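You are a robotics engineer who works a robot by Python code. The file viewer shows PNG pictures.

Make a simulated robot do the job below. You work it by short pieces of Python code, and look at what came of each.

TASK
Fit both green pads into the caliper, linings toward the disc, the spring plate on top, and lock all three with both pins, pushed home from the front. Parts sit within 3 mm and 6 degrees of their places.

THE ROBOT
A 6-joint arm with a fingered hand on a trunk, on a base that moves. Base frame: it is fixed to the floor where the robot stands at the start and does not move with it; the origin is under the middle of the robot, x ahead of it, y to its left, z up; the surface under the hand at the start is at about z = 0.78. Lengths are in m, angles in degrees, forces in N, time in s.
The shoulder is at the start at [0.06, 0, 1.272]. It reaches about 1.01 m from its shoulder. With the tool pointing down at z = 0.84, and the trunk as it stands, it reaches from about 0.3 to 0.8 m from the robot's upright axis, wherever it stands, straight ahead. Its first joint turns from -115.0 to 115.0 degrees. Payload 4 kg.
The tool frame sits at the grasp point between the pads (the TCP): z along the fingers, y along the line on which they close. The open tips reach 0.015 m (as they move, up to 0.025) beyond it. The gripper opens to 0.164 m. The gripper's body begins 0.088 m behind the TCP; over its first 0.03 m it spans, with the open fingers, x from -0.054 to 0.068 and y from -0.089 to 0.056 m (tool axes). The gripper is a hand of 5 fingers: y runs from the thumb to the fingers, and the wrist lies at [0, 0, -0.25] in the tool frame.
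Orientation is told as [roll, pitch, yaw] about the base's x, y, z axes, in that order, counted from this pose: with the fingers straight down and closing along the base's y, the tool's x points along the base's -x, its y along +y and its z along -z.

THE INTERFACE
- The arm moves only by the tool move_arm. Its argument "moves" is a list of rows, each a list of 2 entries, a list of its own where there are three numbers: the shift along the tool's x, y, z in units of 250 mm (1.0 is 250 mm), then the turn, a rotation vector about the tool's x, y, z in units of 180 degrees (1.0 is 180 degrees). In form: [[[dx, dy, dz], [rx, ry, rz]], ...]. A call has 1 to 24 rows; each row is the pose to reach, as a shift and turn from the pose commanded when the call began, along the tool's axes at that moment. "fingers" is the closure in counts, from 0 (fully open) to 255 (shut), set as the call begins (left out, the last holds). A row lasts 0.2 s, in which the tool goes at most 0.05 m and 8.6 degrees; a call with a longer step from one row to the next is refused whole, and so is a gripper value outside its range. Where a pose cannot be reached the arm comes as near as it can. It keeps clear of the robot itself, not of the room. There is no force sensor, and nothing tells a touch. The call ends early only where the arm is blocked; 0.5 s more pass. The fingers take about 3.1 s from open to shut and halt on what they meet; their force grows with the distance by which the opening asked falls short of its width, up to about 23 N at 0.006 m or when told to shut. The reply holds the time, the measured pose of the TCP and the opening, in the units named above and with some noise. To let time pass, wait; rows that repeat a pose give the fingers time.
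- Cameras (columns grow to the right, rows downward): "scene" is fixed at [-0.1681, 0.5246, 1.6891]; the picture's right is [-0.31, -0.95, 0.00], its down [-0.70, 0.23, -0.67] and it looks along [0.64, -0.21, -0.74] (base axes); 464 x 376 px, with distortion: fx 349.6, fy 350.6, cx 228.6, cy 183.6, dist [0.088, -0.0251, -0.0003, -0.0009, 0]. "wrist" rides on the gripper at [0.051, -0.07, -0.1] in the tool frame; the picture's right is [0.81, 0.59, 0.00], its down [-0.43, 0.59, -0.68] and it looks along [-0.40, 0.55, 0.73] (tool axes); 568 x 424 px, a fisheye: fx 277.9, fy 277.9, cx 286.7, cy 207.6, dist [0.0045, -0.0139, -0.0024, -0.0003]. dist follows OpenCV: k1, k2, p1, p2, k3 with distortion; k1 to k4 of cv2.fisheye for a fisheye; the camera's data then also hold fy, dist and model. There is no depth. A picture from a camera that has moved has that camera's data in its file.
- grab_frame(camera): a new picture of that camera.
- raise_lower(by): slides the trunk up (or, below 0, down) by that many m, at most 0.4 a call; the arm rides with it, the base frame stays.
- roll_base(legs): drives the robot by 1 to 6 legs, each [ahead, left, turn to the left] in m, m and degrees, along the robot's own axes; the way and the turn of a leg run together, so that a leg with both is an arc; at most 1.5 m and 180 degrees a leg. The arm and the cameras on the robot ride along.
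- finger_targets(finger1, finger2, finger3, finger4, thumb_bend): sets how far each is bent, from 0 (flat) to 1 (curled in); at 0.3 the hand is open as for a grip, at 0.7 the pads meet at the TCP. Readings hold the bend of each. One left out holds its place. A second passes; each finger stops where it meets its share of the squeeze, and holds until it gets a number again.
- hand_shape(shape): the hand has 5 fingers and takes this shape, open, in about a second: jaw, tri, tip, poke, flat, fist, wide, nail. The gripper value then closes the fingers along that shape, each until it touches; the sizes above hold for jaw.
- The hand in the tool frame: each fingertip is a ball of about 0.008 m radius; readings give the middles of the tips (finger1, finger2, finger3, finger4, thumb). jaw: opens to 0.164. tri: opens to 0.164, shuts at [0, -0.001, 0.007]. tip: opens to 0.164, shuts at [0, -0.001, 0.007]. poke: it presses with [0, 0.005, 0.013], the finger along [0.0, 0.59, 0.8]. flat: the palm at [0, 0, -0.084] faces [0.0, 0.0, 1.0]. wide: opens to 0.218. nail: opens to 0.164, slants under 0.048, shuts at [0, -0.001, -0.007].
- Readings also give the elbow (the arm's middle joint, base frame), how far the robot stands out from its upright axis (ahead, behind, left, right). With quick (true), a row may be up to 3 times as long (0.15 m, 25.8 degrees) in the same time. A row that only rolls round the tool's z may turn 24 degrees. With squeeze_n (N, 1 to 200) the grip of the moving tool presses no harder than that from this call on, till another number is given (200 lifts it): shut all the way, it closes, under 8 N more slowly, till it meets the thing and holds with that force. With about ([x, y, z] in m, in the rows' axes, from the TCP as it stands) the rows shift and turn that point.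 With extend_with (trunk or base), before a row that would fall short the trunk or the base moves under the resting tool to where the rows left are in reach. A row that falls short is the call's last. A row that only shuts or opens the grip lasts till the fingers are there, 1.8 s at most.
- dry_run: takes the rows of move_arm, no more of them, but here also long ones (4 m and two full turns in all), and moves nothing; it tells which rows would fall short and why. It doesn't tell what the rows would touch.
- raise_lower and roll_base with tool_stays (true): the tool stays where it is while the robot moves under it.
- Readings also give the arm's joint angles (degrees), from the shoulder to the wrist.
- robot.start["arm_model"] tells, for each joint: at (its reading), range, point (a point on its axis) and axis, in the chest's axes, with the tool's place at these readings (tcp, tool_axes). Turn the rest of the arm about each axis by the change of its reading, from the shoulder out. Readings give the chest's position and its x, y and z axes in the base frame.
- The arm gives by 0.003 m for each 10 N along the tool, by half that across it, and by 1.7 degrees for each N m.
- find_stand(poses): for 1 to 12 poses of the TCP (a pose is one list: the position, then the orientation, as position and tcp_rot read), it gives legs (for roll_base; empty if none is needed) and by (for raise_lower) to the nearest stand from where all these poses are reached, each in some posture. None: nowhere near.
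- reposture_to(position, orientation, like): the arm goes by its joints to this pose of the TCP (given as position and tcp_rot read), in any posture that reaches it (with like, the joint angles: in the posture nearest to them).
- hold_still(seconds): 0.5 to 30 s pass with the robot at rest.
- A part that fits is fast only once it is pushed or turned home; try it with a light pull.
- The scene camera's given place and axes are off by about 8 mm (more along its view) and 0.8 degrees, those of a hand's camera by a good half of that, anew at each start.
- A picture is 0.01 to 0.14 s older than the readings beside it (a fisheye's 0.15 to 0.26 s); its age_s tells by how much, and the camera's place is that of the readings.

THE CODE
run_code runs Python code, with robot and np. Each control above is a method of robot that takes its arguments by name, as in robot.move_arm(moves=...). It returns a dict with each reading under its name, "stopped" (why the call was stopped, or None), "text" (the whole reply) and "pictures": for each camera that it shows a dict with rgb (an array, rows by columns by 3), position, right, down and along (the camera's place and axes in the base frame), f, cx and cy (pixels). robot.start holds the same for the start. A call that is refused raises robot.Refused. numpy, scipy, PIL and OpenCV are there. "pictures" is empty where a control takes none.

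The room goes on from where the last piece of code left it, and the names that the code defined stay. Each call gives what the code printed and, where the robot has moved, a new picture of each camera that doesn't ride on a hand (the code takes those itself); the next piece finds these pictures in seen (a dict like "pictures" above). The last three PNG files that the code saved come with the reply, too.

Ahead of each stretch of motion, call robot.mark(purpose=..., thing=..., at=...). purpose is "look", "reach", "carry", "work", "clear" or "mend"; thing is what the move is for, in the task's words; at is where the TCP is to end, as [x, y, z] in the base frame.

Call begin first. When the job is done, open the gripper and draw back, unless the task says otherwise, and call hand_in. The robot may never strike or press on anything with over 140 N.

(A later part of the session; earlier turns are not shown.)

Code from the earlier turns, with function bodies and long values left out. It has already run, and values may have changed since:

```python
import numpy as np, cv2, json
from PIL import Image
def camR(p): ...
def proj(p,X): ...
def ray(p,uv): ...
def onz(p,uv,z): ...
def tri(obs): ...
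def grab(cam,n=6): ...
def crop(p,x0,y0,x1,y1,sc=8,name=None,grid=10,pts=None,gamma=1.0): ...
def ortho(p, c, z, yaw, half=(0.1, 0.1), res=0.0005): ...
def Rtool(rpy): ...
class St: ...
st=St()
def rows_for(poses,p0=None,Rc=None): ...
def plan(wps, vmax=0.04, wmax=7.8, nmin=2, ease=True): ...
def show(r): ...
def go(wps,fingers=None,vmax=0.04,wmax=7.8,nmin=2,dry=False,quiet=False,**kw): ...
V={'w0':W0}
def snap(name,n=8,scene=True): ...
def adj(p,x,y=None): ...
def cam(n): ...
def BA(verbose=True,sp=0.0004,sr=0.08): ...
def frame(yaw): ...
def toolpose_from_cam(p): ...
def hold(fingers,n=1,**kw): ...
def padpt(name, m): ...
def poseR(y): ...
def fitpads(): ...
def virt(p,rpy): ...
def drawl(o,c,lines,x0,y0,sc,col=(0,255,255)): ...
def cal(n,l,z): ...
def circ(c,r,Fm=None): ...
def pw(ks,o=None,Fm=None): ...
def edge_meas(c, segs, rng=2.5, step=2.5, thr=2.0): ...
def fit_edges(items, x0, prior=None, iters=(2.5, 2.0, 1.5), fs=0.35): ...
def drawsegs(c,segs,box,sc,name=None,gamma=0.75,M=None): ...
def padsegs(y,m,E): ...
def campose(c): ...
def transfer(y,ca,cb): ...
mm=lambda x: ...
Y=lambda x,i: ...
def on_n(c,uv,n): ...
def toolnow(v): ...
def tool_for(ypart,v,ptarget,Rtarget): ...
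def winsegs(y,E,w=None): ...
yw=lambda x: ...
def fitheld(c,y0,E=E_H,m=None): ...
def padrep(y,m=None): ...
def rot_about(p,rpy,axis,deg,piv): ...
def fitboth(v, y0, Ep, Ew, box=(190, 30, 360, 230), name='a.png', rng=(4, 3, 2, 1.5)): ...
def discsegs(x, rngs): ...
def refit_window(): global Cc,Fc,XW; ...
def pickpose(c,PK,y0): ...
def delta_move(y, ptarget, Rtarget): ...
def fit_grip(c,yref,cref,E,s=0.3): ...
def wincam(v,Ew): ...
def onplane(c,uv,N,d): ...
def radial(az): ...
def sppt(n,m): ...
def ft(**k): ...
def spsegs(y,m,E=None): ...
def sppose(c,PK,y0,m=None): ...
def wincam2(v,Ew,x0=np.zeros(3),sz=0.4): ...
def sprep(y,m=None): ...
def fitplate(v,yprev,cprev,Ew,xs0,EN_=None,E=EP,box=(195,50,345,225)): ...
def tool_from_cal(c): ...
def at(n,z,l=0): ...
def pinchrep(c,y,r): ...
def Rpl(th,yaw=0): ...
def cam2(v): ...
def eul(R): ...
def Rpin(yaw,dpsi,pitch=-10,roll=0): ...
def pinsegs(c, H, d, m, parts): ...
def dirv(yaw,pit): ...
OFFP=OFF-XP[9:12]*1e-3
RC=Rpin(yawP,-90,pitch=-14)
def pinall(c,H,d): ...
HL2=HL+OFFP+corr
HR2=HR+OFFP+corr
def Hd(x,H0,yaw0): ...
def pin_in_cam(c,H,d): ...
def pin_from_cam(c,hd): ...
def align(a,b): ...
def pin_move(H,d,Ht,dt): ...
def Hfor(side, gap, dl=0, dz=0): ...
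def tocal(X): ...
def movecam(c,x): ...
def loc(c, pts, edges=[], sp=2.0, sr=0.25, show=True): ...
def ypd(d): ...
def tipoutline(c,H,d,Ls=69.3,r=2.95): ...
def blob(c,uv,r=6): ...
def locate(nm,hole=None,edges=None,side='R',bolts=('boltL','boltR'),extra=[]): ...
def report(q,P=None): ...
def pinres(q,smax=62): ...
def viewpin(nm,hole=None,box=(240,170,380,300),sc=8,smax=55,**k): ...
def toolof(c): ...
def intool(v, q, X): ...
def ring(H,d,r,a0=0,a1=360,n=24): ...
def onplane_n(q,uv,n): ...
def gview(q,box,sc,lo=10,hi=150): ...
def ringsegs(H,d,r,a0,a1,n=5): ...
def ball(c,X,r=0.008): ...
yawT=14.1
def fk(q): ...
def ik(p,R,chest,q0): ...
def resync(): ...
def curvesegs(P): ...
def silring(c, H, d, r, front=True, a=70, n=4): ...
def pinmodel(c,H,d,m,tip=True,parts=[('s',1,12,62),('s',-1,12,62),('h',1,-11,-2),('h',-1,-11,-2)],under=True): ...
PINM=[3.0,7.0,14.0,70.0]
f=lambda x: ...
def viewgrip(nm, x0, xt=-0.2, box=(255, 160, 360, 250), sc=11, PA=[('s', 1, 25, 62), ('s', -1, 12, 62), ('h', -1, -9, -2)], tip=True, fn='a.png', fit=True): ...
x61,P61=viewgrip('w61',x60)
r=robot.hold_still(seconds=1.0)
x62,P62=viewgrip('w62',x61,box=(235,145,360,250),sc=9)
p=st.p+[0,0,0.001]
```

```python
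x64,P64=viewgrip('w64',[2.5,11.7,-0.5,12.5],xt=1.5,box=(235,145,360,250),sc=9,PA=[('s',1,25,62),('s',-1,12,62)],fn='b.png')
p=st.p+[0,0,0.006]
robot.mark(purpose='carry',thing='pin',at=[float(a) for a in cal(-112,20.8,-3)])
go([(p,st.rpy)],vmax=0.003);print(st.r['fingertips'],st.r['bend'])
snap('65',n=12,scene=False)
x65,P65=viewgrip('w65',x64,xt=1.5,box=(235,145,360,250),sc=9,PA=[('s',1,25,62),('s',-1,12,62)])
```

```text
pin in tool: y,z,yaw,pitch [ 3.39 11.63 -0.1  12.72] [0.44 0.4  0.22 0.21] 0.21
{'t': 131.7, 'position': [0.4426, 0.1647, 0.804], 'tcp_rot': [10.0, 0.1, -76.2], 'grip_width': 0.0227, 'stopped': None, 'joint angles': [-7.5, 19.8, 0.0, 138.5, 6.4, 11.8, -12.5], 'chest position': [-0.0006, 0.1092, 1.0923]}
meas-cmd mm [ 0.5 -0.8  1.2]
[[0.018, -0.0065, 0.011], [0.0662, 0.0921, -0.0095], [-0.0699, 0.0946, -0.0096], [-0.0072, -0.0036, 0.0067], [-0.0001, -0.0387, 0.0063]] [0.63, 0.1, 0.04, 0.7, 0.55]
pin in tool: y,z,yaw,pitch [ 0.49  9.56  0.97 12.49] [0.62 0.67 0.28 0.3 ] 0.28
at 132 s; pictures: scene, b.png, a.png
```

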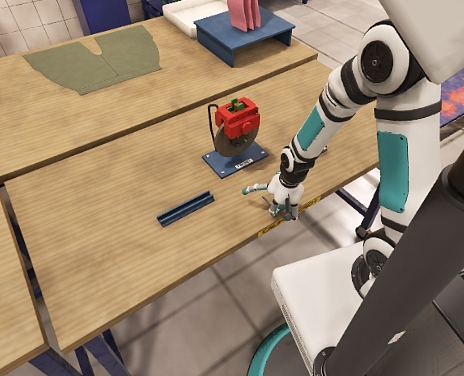

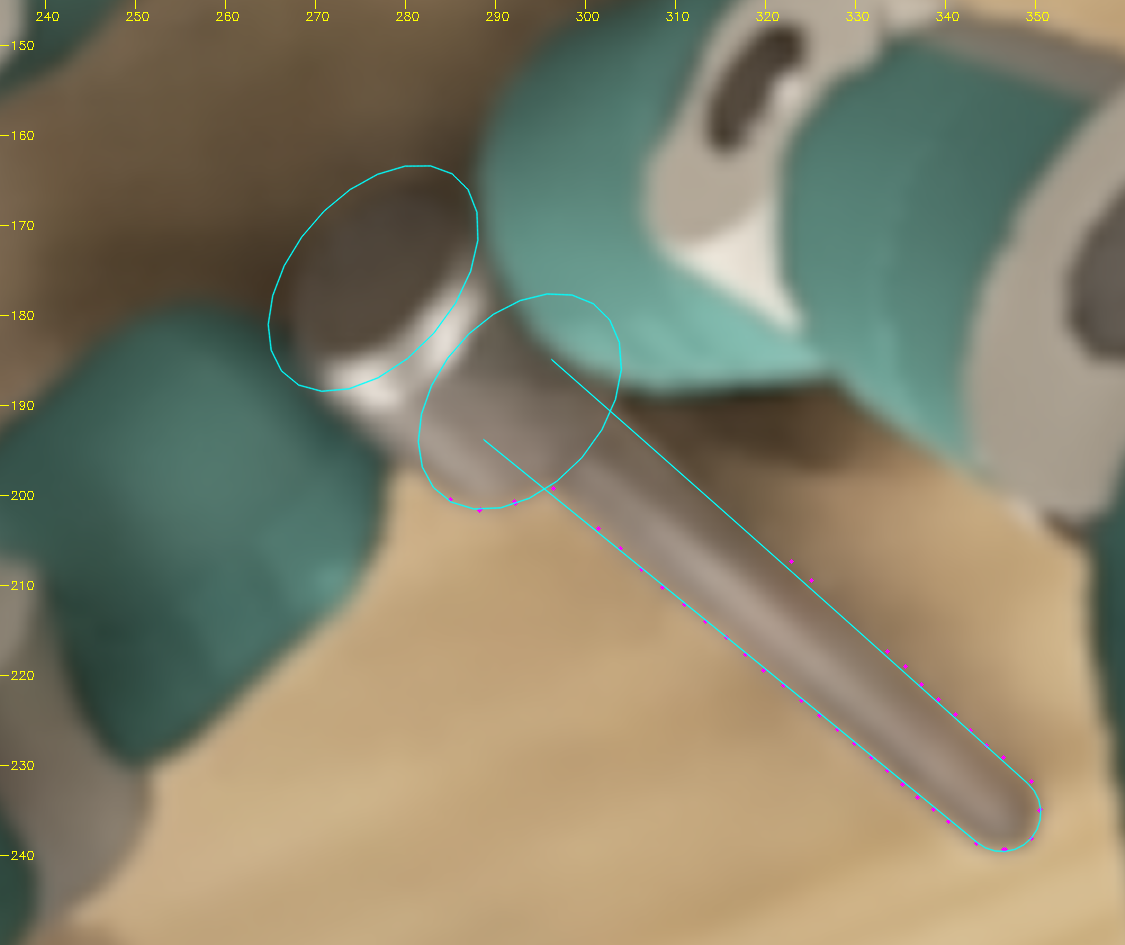

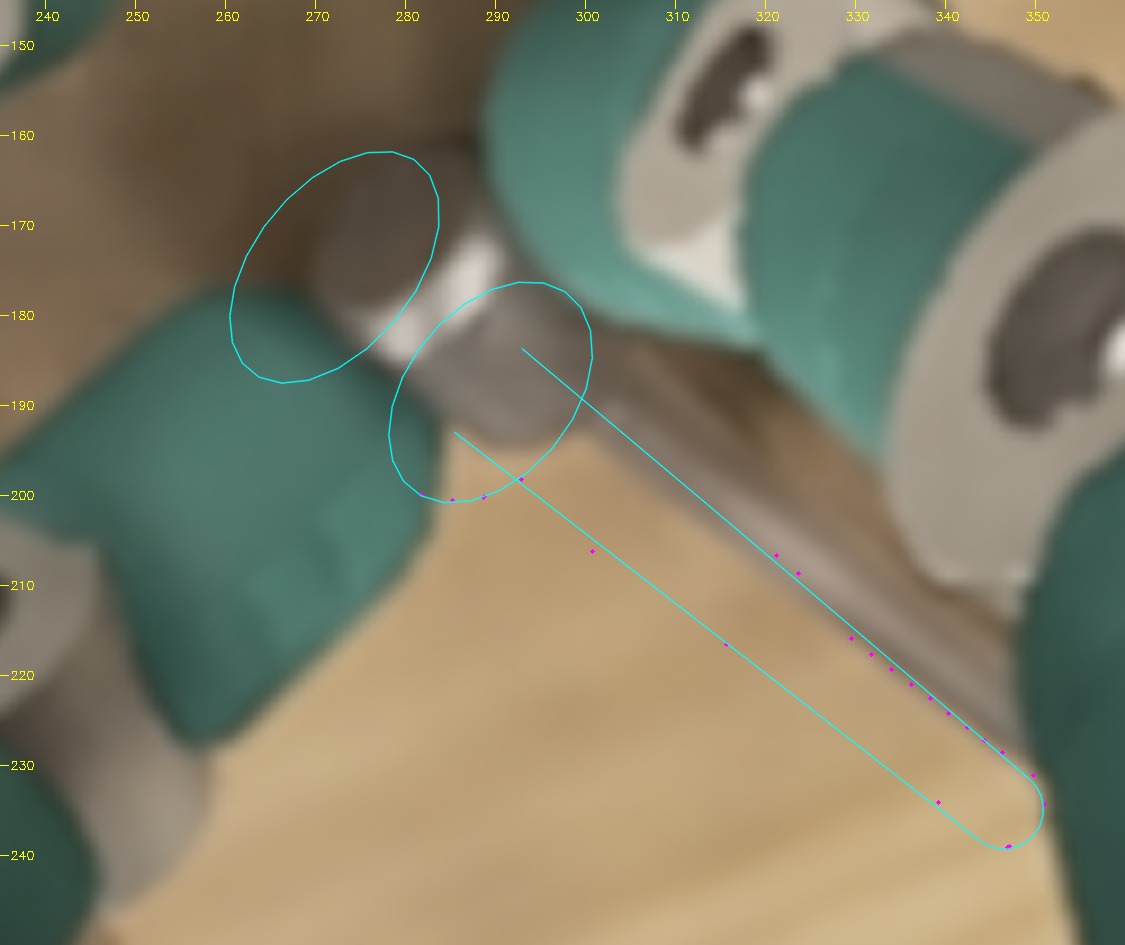

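```python
robot.mark(purpose='mend',thing='pin',at=[float(a) for a in st.p])
ft(finger1=0.678,finger4=0.678,thumb_bend=0.63)
snap('66',n=12,scene=False)
x66,P66=viewgrip('w66',[3.4,11.6,-0.1,12.7],xt=1.0,box=(235,145,360,250),sc=9,PA=[('s',1,25,62),('s',-1,12,62)],fit=False)
```

```text
{'t': 132.8, 'position': [0.4425, 0.1648, 0.8041], 'tcp_rot': [10.0, 0.1, -76.2], 'grip_width': 0.0107, 'stopped': None, 'joint angles': [-7.5, 19.8, 0.0, 138.5, 6.3, 11.8, -12.5], 'chest position': [-0.0007, 0.1092, 1.0924]}
[[0.0181, -0.0063, 0.0103], [0.0691, 0.0944, -0.0101], [-0.0699, 0.0946, -0.0096], [-0.0125, -0.0049, 0.0069], [-0.0002, -0.0233, 0.006]] [0.63, 0.04, 0.04, 0.67, 0.62]
at 133 s; pictures: scene, a.png
```

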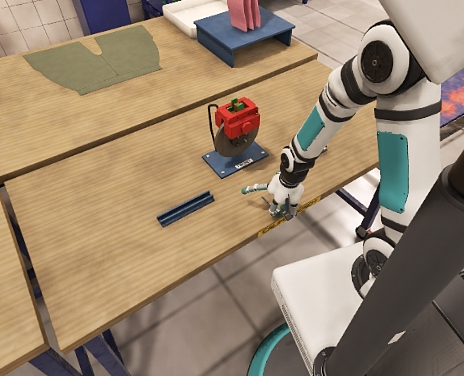

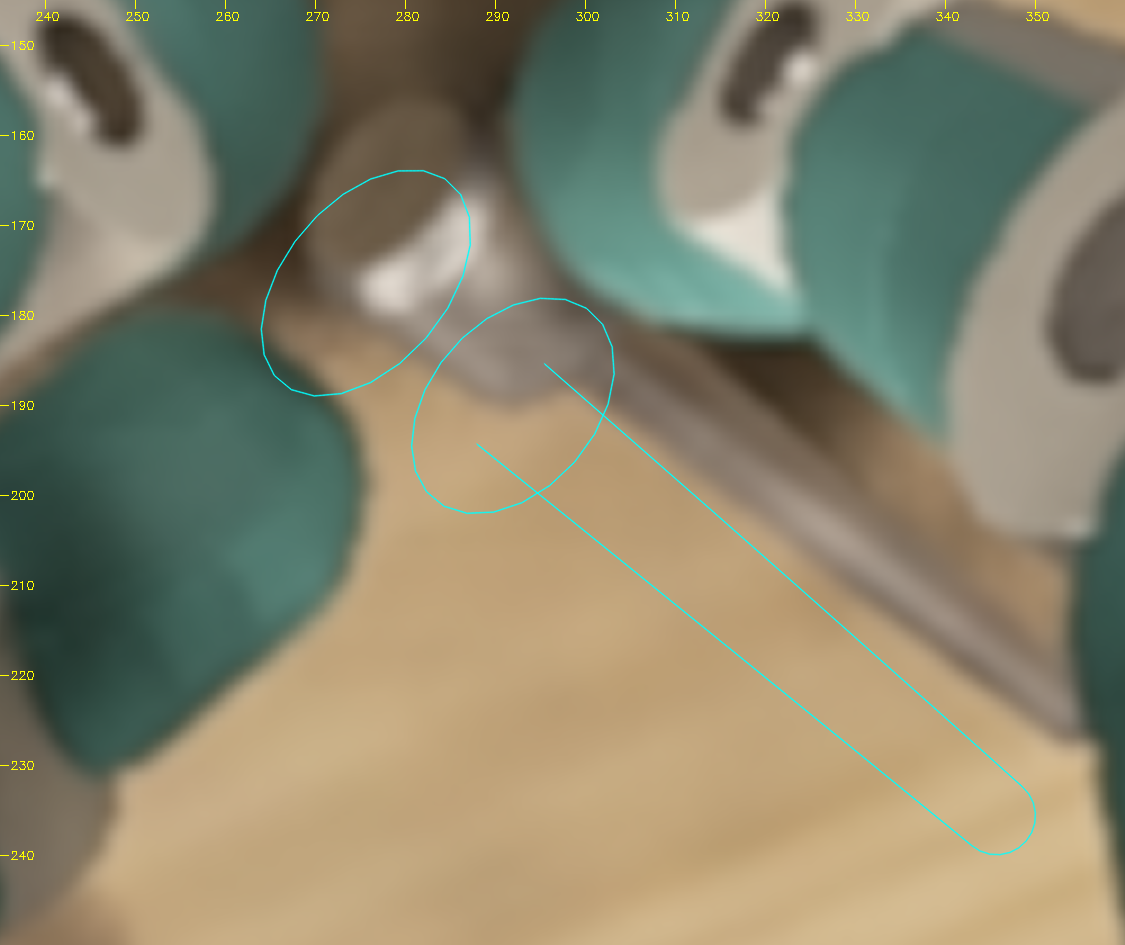

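```python
ft(finger1=0.60,finger4=0.60,thumb_bend=0.55)
snap('67',n=12,scene=False);c=cam('w67');p,R=toolof(V['w67'])
print(p,st.r['position'])
zH=0.7869+(p[2]-st.r['position'][2])+0.0005   # head's axis over the table, in this picture's pose
Hs=onz(c,[(295,179.5)],zH)[0]
f=lambda x:(Hs+frame(yawT)@np.r_[x[0],x[1],0]*1e-3,dirv(yawT+x[2],-3.4))
Tq=onz(c,[(355,223)],zH-0.004)[0];print(np.linalg.norm(Tq-Hs),ypd((Tq-Hs)/np.linalg.norm(Tq-Hs)))
y00=ypd((Tq-Hs)/np.linalg.norm(Tq-Hs))[0]-yawT
x,sd,e,M=fit_edges([(c,lambda x:pinmodel(c,*f(x),PINM,parts=[('s',1,25,62),('s',-1,12,62)]))],[0,0,y00],iters=(2.0,1.5,1.0));print(x.round(2),round(e,2),intool('w67',c,f(x)[0]).round(1))
H67,d67=f(x);o=drawsegs(c,[],(250,140,375,245),9,M=M[0]);drawl(o,c,[tipoutline(c,H67,d67,70,3),ring(H67,d67,7),ring(H67-d67*0.014,d67,7)],250,140,9);Image.fromarray(o).save('a.png')
```

```text
{'t': 134.0, 'position': [0.4425, 0.1648, 0.8041], 'tcp_rot': [10.0, 0.1, -76.2], 'grip_width': 0.0261, 'stopped': None, 'joint angles': [-7.5, 19.8, 0.0, 138.5, 6.3, 11.8, -12.5], 'chest position': [-0.0007, 0.1092, 1.0924]}
[[0.0273, -0.0076, 0.0103], [0.0691, 0.0944, -0.0101], [-0.0699, 0.0946, -0.0096], [-0.0223, -0.0082, 0.0053], [0.0002, -0.0392, 0.0068]] [0.59, 0.04, 0.04, 0.63, 0.55]
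[0.44116779 0.16573151 0.80247978] [0.4425, 0.1648, 0.8041]
0.06758179376378318 (np.float64(19.08679480264985), np.float64(-3.3931792528577476))
[0.03 0.86 3.69] 0.26 [ 4.6  2.7 17.4]
at 134 s; pictures: scene, a.png
```

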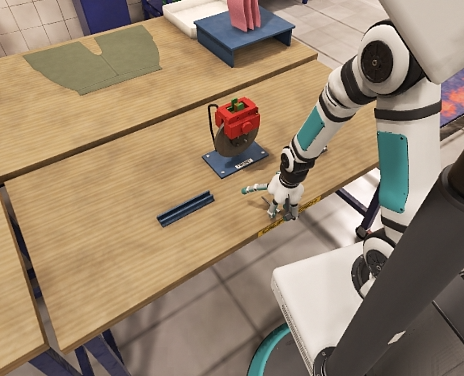

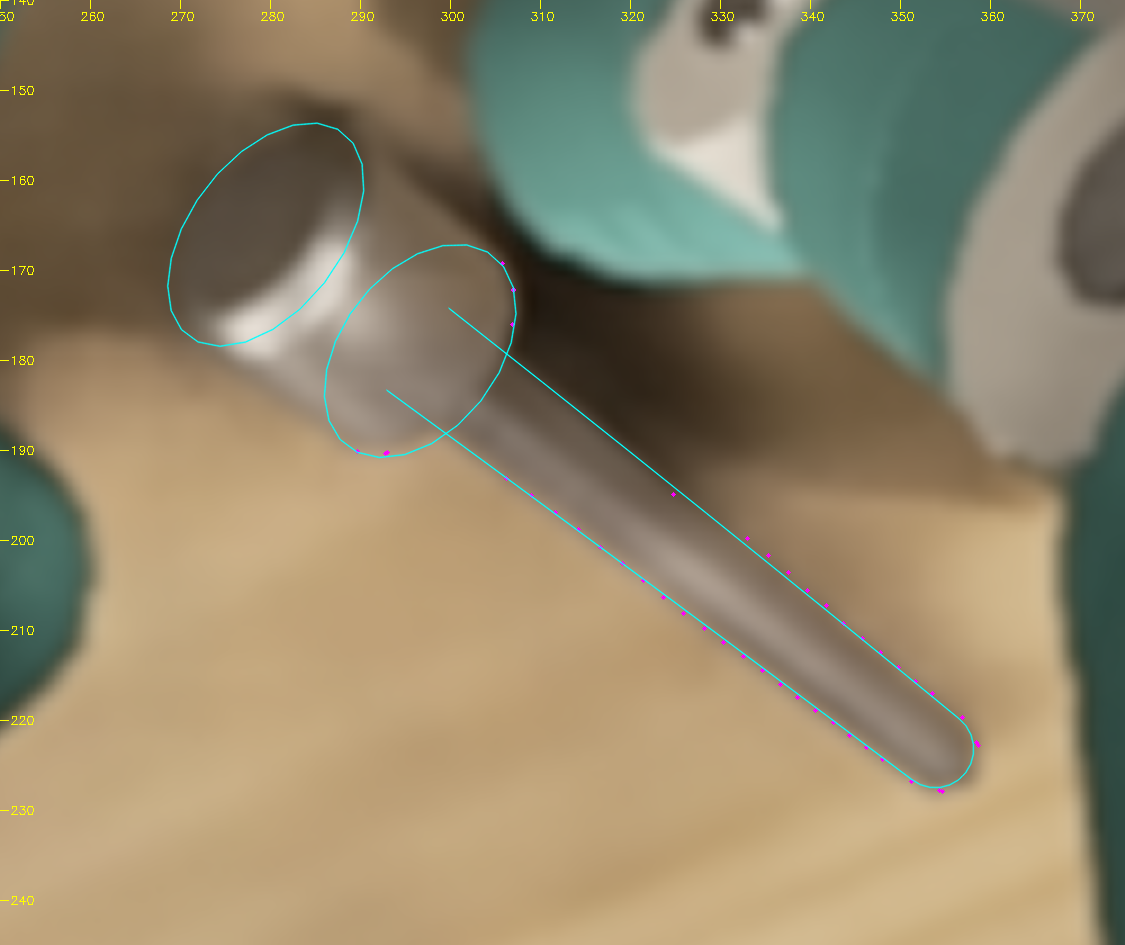

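```python
yaw2=yawT+3.7
RT2=Rpin(yaw2+0.3,-90,pitch=-10)
Hread=H67+(np.array(st.r['position'])-toolof(V['w67'])[0])
g3=Hread-RT2@np.array([0,2.0,9.7])*1e-3;print(g3,st.p,st.r['position'])
robot.mark(purpose='mend',thing='pin',at=[float(a) for a in g3])
go([(np.r_[g3[:2]-[0.0003,-0.0005],st.p[2]+0.003],eul(RT2))],nmin=3)
ft(finger1=0.42,finger4=0.42)
ft(finger1=0.62,finger4=0.62)
```

```text
[0.44333604 0.16958986 0.79660534] [0.4421476  0.16553713 0.80281917] [0.4425, 0.1648, 0.8041]
{'t': 135.0, 'position': [0.444, 0.1698, 0.8056], 'tcp_rot': [10.0, 0.2, -72.2], 'grip_width': 0.0255, 'stopped': None, 'joint angles': [-7.6, 19.4, 0.0, 138.2, 9.6, 12.7, -19.3], 'chest position': [-0.0007, 0.1092, 1.0924]}
meas-cmd mm [ 1.  -0.3 -0.2]
{'t': 136.3, 'position': [0.4441, 0.1698, 0.8056], 'tcp_rot': [10.0, 0.2, -72.2], 'grip_width': 0.0342, 'stopped': None, 'joint angles': [-7.6, 19.4, 0.0, 138.2, 9.6, 12.7, -19.3], 'chest position': [-0.0007, 0.1092, 1.0924]}
[[0.0431, -0.0137, 0.0094], [0.0691, 0.0944, -0.0101], [-0.0699, 0.0946, -0.0096], [-0.0446, -0.0146, 0.0087], [-0.0004, -0.0376, 0.0057]] [0.51, 0.04, 0.04, 0.51, 0.55]
{'t': 137.6, 'position': [0.4441, 0.1698, 0.8056], 'tcp_rot': [10.0, 0.2, -72.2], 'grip_width': 0.0251, 'stopped': None, 'joint angles': [-7.6, 19.4, 0.0, 138.2, 9.6, 12.7, -19.3], 'chest position': [-0.0007, 0.1092, 1.0924]}
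[[0.0289, -0.0088, 0.0077], [0.0691, 0.0944, -0.0101], [-0.0699, 0.0946, -0.0096], [-0.0279, -0.0085, 0.0082], [0.0004, -0.0367, 0.0059]] [0.59, 0.04, 0.04, 0.59, 0.55]
at 138 s; pictures: scene
```

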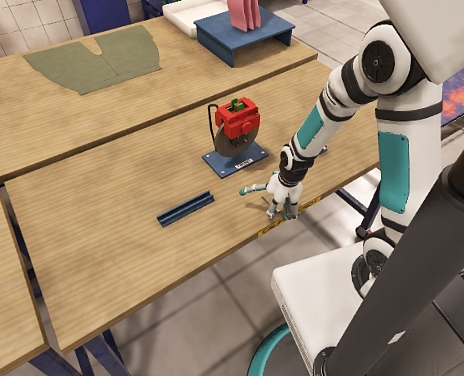

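```python
p=np.r_[st.p[:2]+[-0.0010,0],0.7990]
go([(p,st.rpy)],vmax=0.003);print(st.r['fingertips'],st.r['bend'])
snap('68',n=12,scene=False)
def fit_table(nm,x0,zrel):
    # pin lying on the table: pitch known; H's z in the tool frame from the hand's height
    c=cam(nm);p,R=toolof(V[nm])
    def f(x):
        y=x[1];z=zrel+(y-2.2)*np.tan(np.radians(10));a=np.radians(x[2]);b=np.radians(13.4)
        return p+R@np.array([x[0],y,z])*1e-3,R@np.array([np.sin(a)*np.cos(b),np.cos(a)*np.cos(b),np.sin(b)])
    x,sd,e,M=fit_edges([(c,lambda x:pinmodel(c,*f(x),PINM,parts=[('s',1,25,62),('s',-1,12,62)]))],x0,iters=(2.5,1.5,1.0));H,d=f(x);print(x.round(2),round(e,2),intool(nm,c,H).round(1))
    o=drawsegs(c,[],(235,145,360,250),9,M=M[0]);drawl(o,c,[tipoutline(c,H,d,70,3),ring(H,d,7),ring(H-d*0.014,d,7)],235,145,9);Image.fromarray(o).save('a.png');return x
fit_table('w68',[0,2.5,0],9.7+(st.r['position'][2]-0.7962)*1000)
```

```text
{'t': 138.8, 'position': [0.4426, 0.1699, 0.7991], 'tcp_rot': [10.0, 0.2, -72.2], 'grip_width': 0.0237, 'stopped': None, 'joint angles': [-7.7, 20.6, 0.0, 138.2, 10.4, 11.6, -20.1], 'chest position': [-0.0007, 0.1093, 1.0924]}
meas-cmd mm [ 0.6 -0.2  0.1]
[[0.0231, -0.0078, 0.0069], [0.0691, 0.0944, -0.0101], [-0.0699, 0.0946, -0.0096], [-0.0231, -0.0079, 0.0075], [-0.0003, -0.0391, 0.0065]] [0.62, 0.04, 0.04, 0.62, 0.55]
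[ 0.04  0.62 -0.13] 0.15 [ 0.   0.6 12.3]
at 139 s; pictures: scene, a.png
```

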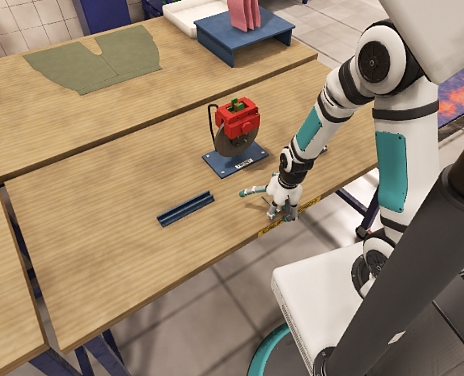

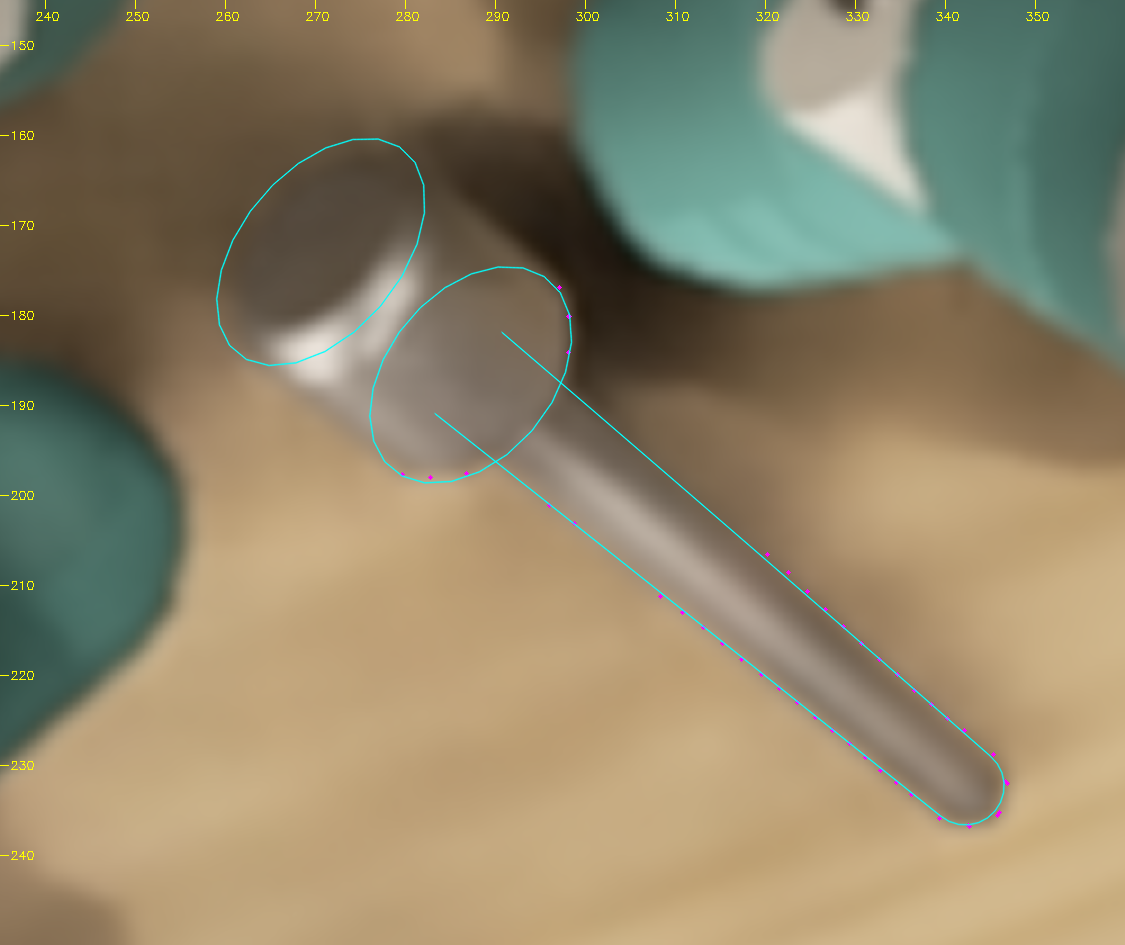

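```python
p=st.p+frame(yaw2)@np.array([-0.8,0,-1.3])*1e-3
go([(p,st.rpy)],nmin=2);print(st.r['fingertips'])
ft(finger1=0.68,finger4=0.68)
snap('69',n=12,scene=False)
x69,P69=viewgrip('w69',[1.5,11.2,-0.1,13.4],xt=0.0,box=(235,145,360,250),sc=9,PA=[('s',1,25,62),('s',-1,12,62)])
```

```text
{'t': 139.3, 'position': [0.442, 0.1697, 0.798], 'tcp_rot': [10.0, 0.2, -72.2], 'grip_width': 0.0237, 'stopped': None, 'joint angles': [-7.8, 20.7, 0.0, 138.2, 10.6, 11.4, -20.2], 'chest position': [-0.0007, 0.1093, 1.0924]}
meas-cmd mm [ 0.7 -0.1  0.3]
[[0.0231, -0.0078, 0.0069], [0.0691, 0.0944, -0.0101], [-0.0699, 0.0946, -0.0096], [-0.0231, -0.0079, 0.0075], [-0.0003, -0.0391, 0.0065]]
{'t': 140.6, 'position': [0.4419, 0.1697, 0.798], 'tcp_rot': [10.0, 0.2, -72.2], 'grip_width': 0.0222, 'stopped': None, 'joint angles': [-7.8, 20.7, 0.0, 138.2, 10.6, 11.4, -20.2], 'chest position': [-0.0007, 0.1092, 1.0924]}
[[0.0149, -0.0051, 0.0064], [0.0691, 0.0944, -0.0101], [-0.0699, 0.0946, -0.0096], [-0.0145, -0.0054, 0.0073], [-0.0003, -0.0391, 0.0065]] [0.66, 0.04, 0.04, 0.66, 0.55]
pin in tool: y,z,yaw,pitch [ 0.24 10.42  0.22 13.01] [0.4  0.37 0.21 0.22] 0.17
at 141 s; pictures: scene, a.png
```

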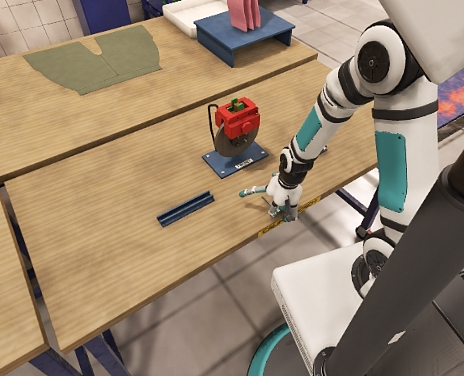

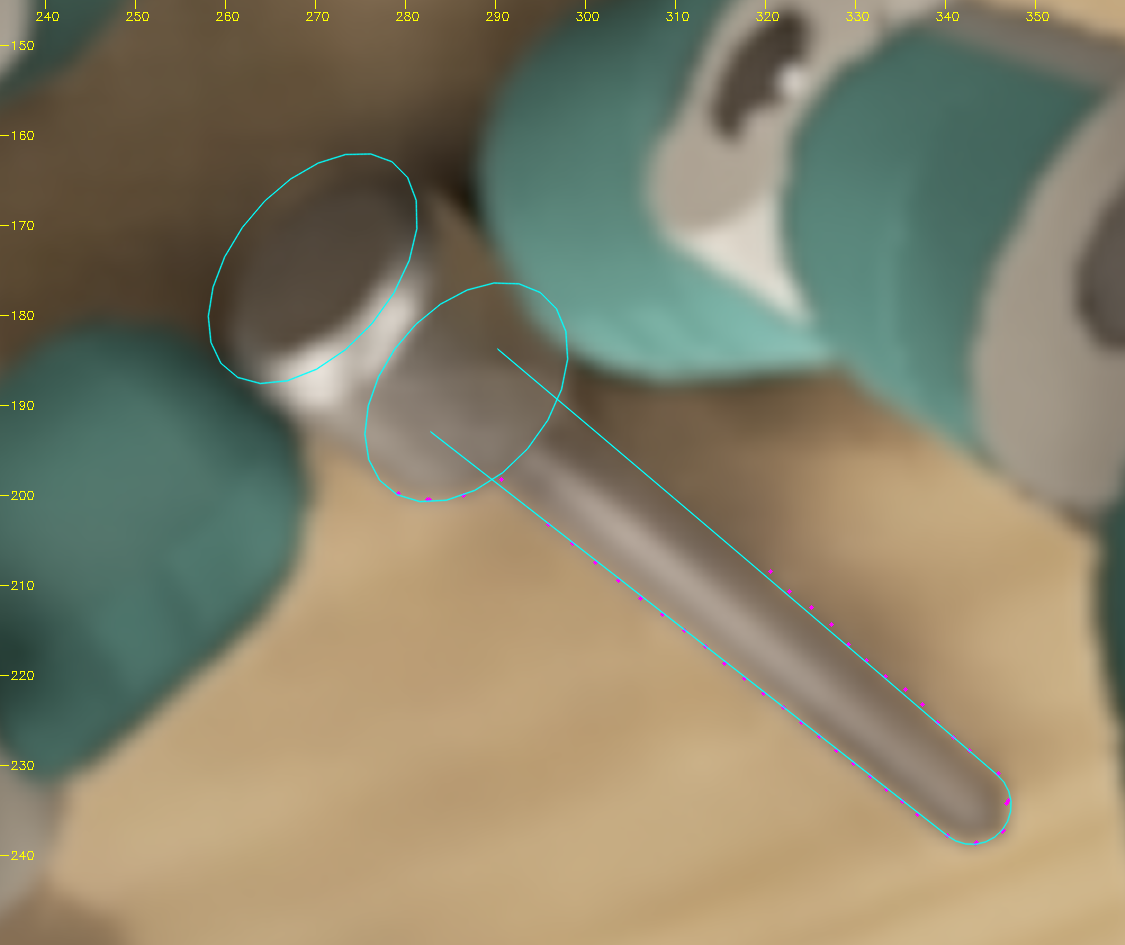

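```python
r=robot.hold_still(seconds=1.0);st.r=r;print(r['t'],r['position'],r['fingertips'],r['bend'])
snap('70',n=12,scene=False)
x70,P70=viewgrip('w70',[1.0,11.0,0,13.3],xt=0.0,box=(235,145,360,250),sc=9,PA=[('s',1,25,62),('s',-1,12,62)])
```

```text
141.6 [0.4408, 0.1695, 0.7976] [[0.0126, -0.0041, 0.0081], [0.0691, 0.0944, -0.0101], [-0.0699, 0.0946, -0.0096], [-0.012, -0.0026, 0.0068], [-0.0003, -0.0391, 0.0065]] [0.67, 0.04, 0.04, 0.67, 0.55]
pin in tool: y,z,yaw,pitch [ 2.51 11.29  0.35 13.79] [0.42 0.38 0.23 0.32] 0.09
at 142 s; pictures: scene, a.png
```

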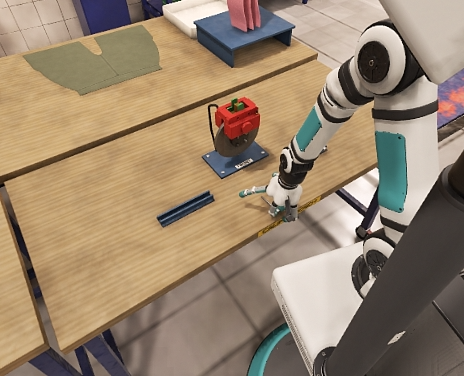

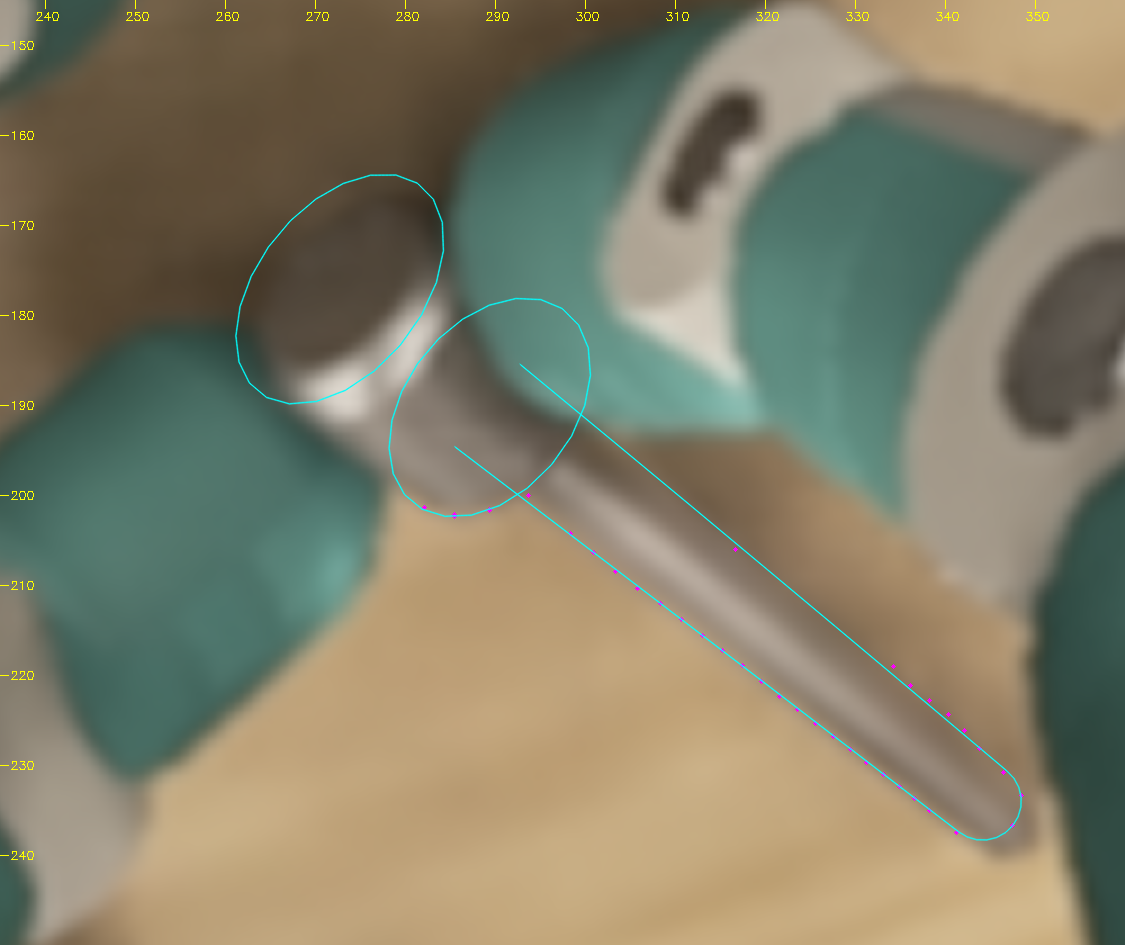

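```python
x70,P70=viewgrip('w70',[2.5,11.2,0.9,12.6],xt=0.2,box=(235,145,360,250),sc=9,PA=[('s',1,25,62),('s',-1,12,62)],fn='b.png')
robot.mark(purpose='carry',thing='pin',at=[float(a) for a in cal(-112,20.8,-3)])
p=st.p+[0,0,0.006]
go([(p,st.rpy)],vmax=0.003);print(st.r['fingertips'],st.r['bend'])
snap('71',n=12,scene=False)
x71,P71=viewgrip('w71',x70,xt=0.2,box=(235,145,360,250),sc=9,PA=[('s',1,25,62),('s',-1,12,62)])
```

```text
pin in tool: y,z,yaw,pitch [ 2.61 11.13  1.41 11.95] [0.41 0.37 0.23 0.22] 0.09
{'t': 142.8, 'position': [0.4425, 0.1699, 0.8033], 'tcp_rot': [10.0, 0.2, -72.2], 'grip_width': 0.0217, 'stopped': None, 'joint angles': [-7.7, 19.7, 0.0, 138.4, 10.0, 12.2, -19.6], 'chest position': [-0.0006, 0.1092, 1.0924]}
meas-cmd mm [ 1.2  0.1 -0.4]
[[0.0137, -0.0047, 0.0076], [0.0691, 0.0944, -0.0101], [-0.0699, 0.0946, -0.0096], [-0.0125, -0.0042, 0.008], [-0.0003, -0.0391, 0.0065]] [0.67, 0.04, 0.04, 0.67, 0.55]
pin in tool: y,z,yaw,pitch [ 5.02 10.65  0.78 13.33] [1.15 0.91 0.47 0.35] 0.39
at 143 s; pictures: scene, b.png, a.png
```

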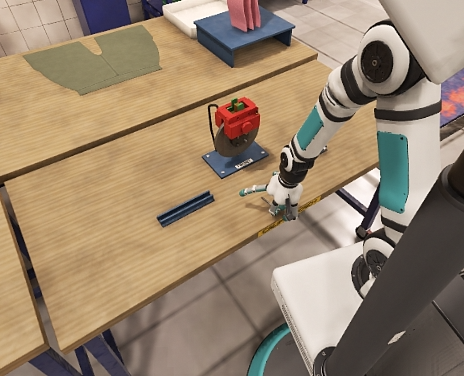

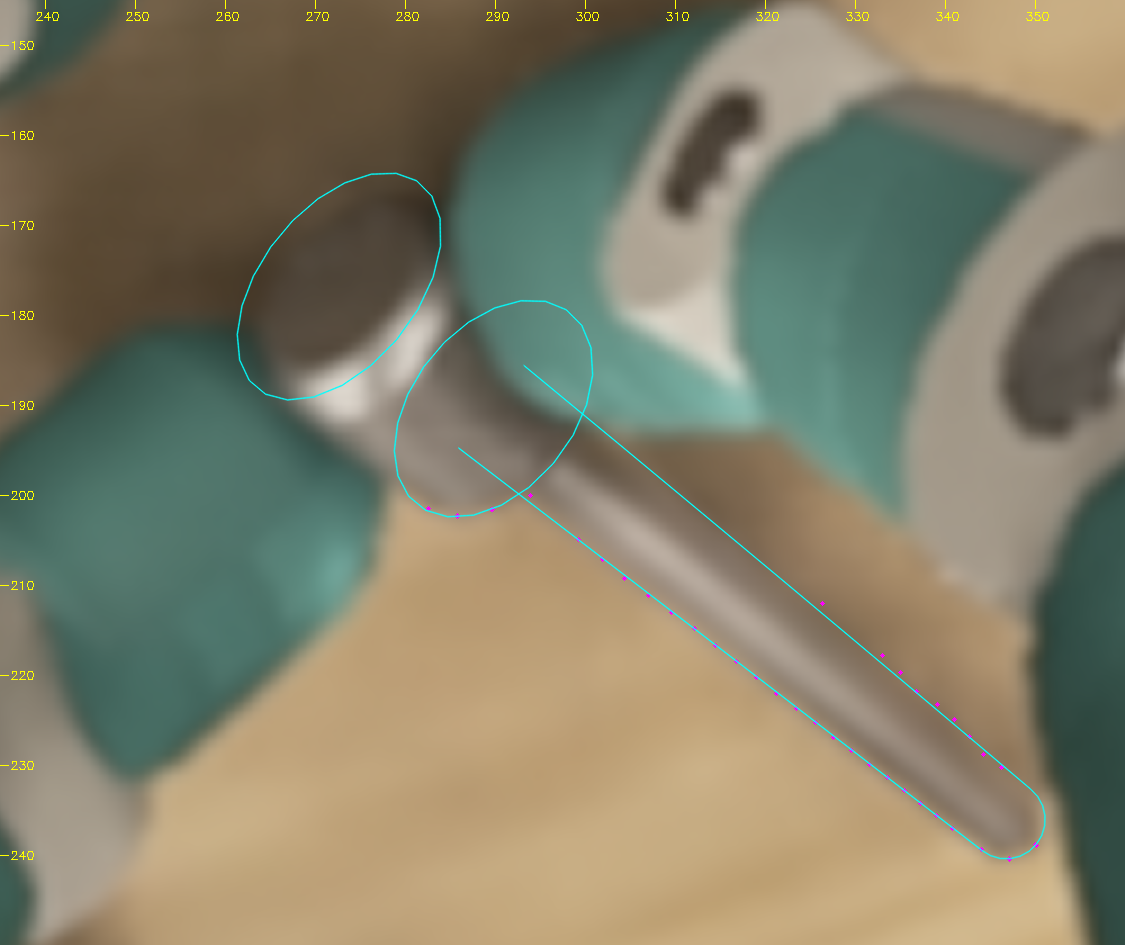

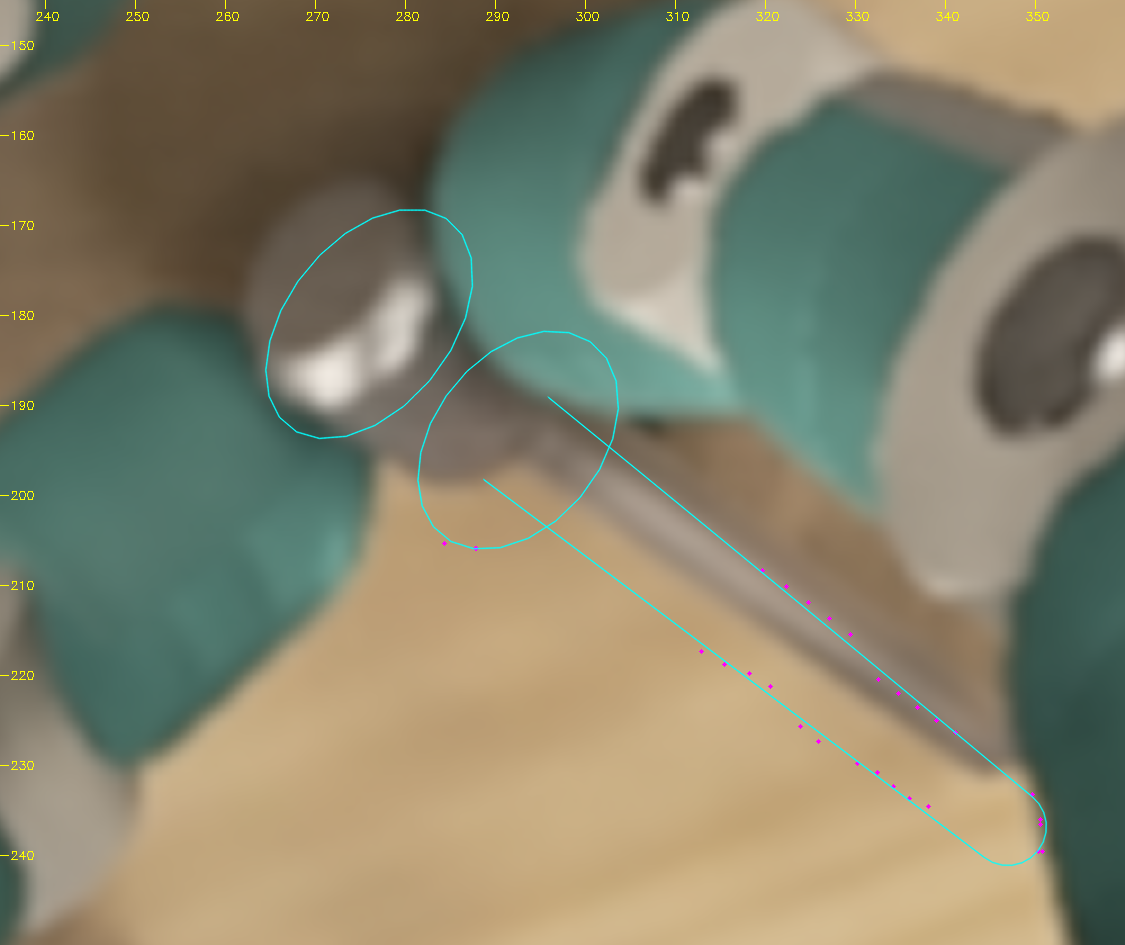

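```python
x71,P71=viewgrip('w71',[1.6,12.0,1.2,17],xt=0.3,box=(235,145,360,250),sc=9,PA=[('s',1,25,62),('s',-1,12,62)],tip=7,fn='b.png')
ft(thumb_bend=0.653)
r=robot.hold_still(seconds=1.2);st.r=r;print(r['t'],r['position'],r['fingertips'],r['bend'])
snap('72',n=12,scene=False)
x72,P72=viewgrip('w72',x71,xt=0.3,box=(235,145,360,250),sc=9,PA=[('s',1,25,62),('s',-1,12,62)],tip=7)
```

```text
pin in tool: y,z,yaw,pitch [ 1.4  12.77  1.75 16.28] [0.41 0.42 0.29 0.23] 0.14
{'t': 143.8, 'position': [0.4425, 0.17, 0.8033], 'tcp_rot': [10.0, 0.2, -72.2], 'grip_width': 0.0074, 'stopped': None, 'joint angles': [-7.7, 19.7, 0.0, 138.4, 10.0, 12.2, -19.6], 'chest position': [-0.0007, 0.1092, 1.0924]}
[[0.0138, -0.0058, 0.0075], [0.0691, 0.0944, -0.0101], [-0.0699, 0.0946, -0.0096], [-0.0123, -0.0045, 0.007], [-0.0003, -0.0232, 0.0081]] [0.66, 0.04, 0.04, 0.68, 0.64]
145.0 [0.4425, 0.17, 0.8033] [[0.0138, -0.0058, 0.0075], [0.0691, 0.0944, -0.0101], [-0.0699, 0.0946, -0.0096], [-0.0123, -0.0045, 0.007], [-0.0003, -0.0232, 0.0081]] [0.66, 0.04, 0.04, 0.68, 0.64]
pin in tool: y,z,yaw,pitch [ 2.32 14.35  2.89 16.07] [0.46 0.44 0.31 0.24] 0.16
at 145 s; pictures: scene, b.png, a.png
```

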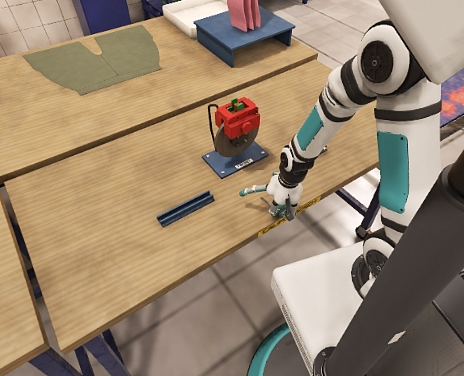

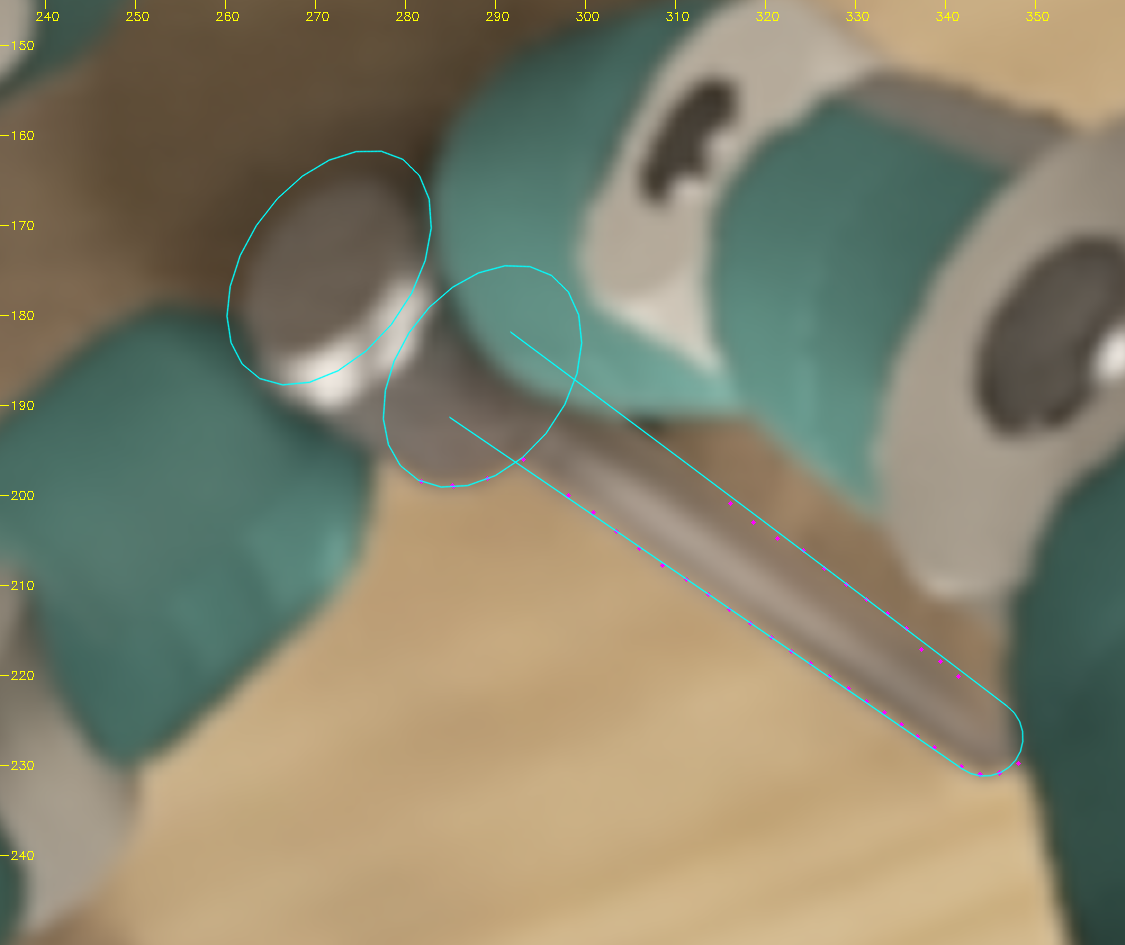

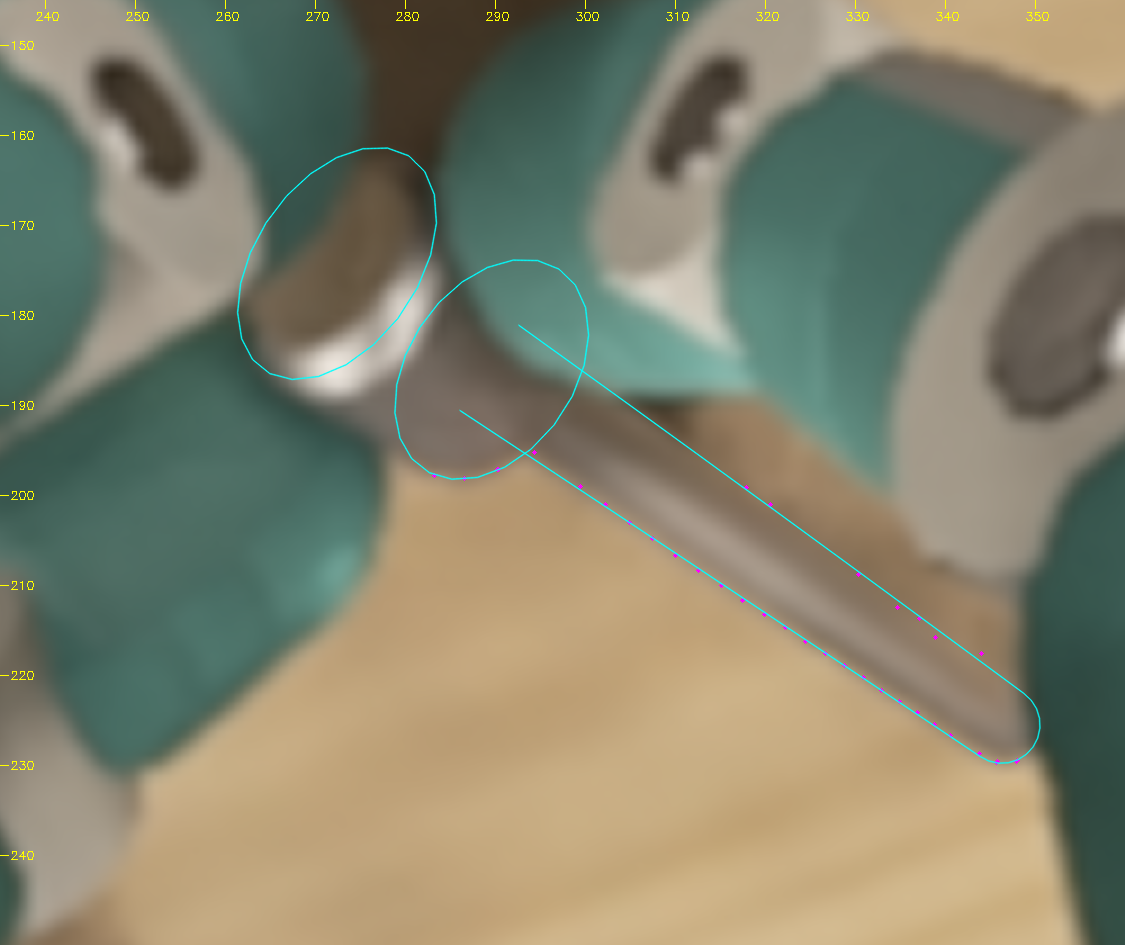

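```python
print(HL2,HR2,OFFP)
robot.mark(purpose='mend',thing='pin',at=[float(a) for a in HL2-RC@np.array([0,0.002,0.013])])
p=st.p+frame(yaw2)@np.array([25,-5,20])*1e-3
go([(st.p+[0,0,0.008],st.rpy+[2,0,0]),(p,st.rpy+[5,0,0])],vmax=0.012,wmax=2);print(st.r['fingertips'],st.r['bend'])
snap('73',n=12,scene=False)
x73,P73=viewgrip('w73',x72,xt=0.3,box=(235,145,360,250),sc=9,PA=[('s',1,25,62),('s',-1,12,62)],tip=7)
crop(cam('w47'),150,130,400,330,5,'b.png',gamma=0.7)
```

```text
[ 0.6273125  -0.04504815  0.80366077] [ 0.64198038 -0.09763774  0.80366077] [-0.00088829  0.00031497  0.00178586]
{'t': 146.4, 'position': [0.4665, 0.1735, 0.8233], 'tcp_rot': [14.9, 0.5, -72.2], 'grip_width': 0.0072, 'stopped': None, 'joint angles': [-6.8, 17.4, 0.0, 137.9, 18.5, 10.6, -28.7], 'chest position': [-0.0007, 0.1092, 1.0924]}
meas-cmd mm [-0.1  0.8 -0.4]
[[0.0138, -0.0058, 0.0075], [0.0691, 0.0944, -0.0101], [-0.0699, 0.0946, -0.0096], [-0.0123, -0.0045, 0.007], [-0.0003, -0.0232, 0.0081]] [0.66, 0.04, 0.04, 0.68, 0.64]
pin in tool: y,z,yaw,pitch [ 2.95 15.72  1.25 15.  ] [0.83 0.72 2.15 3.84] 0.21
at 146 s; pictures: scene, a.png, b.png
```

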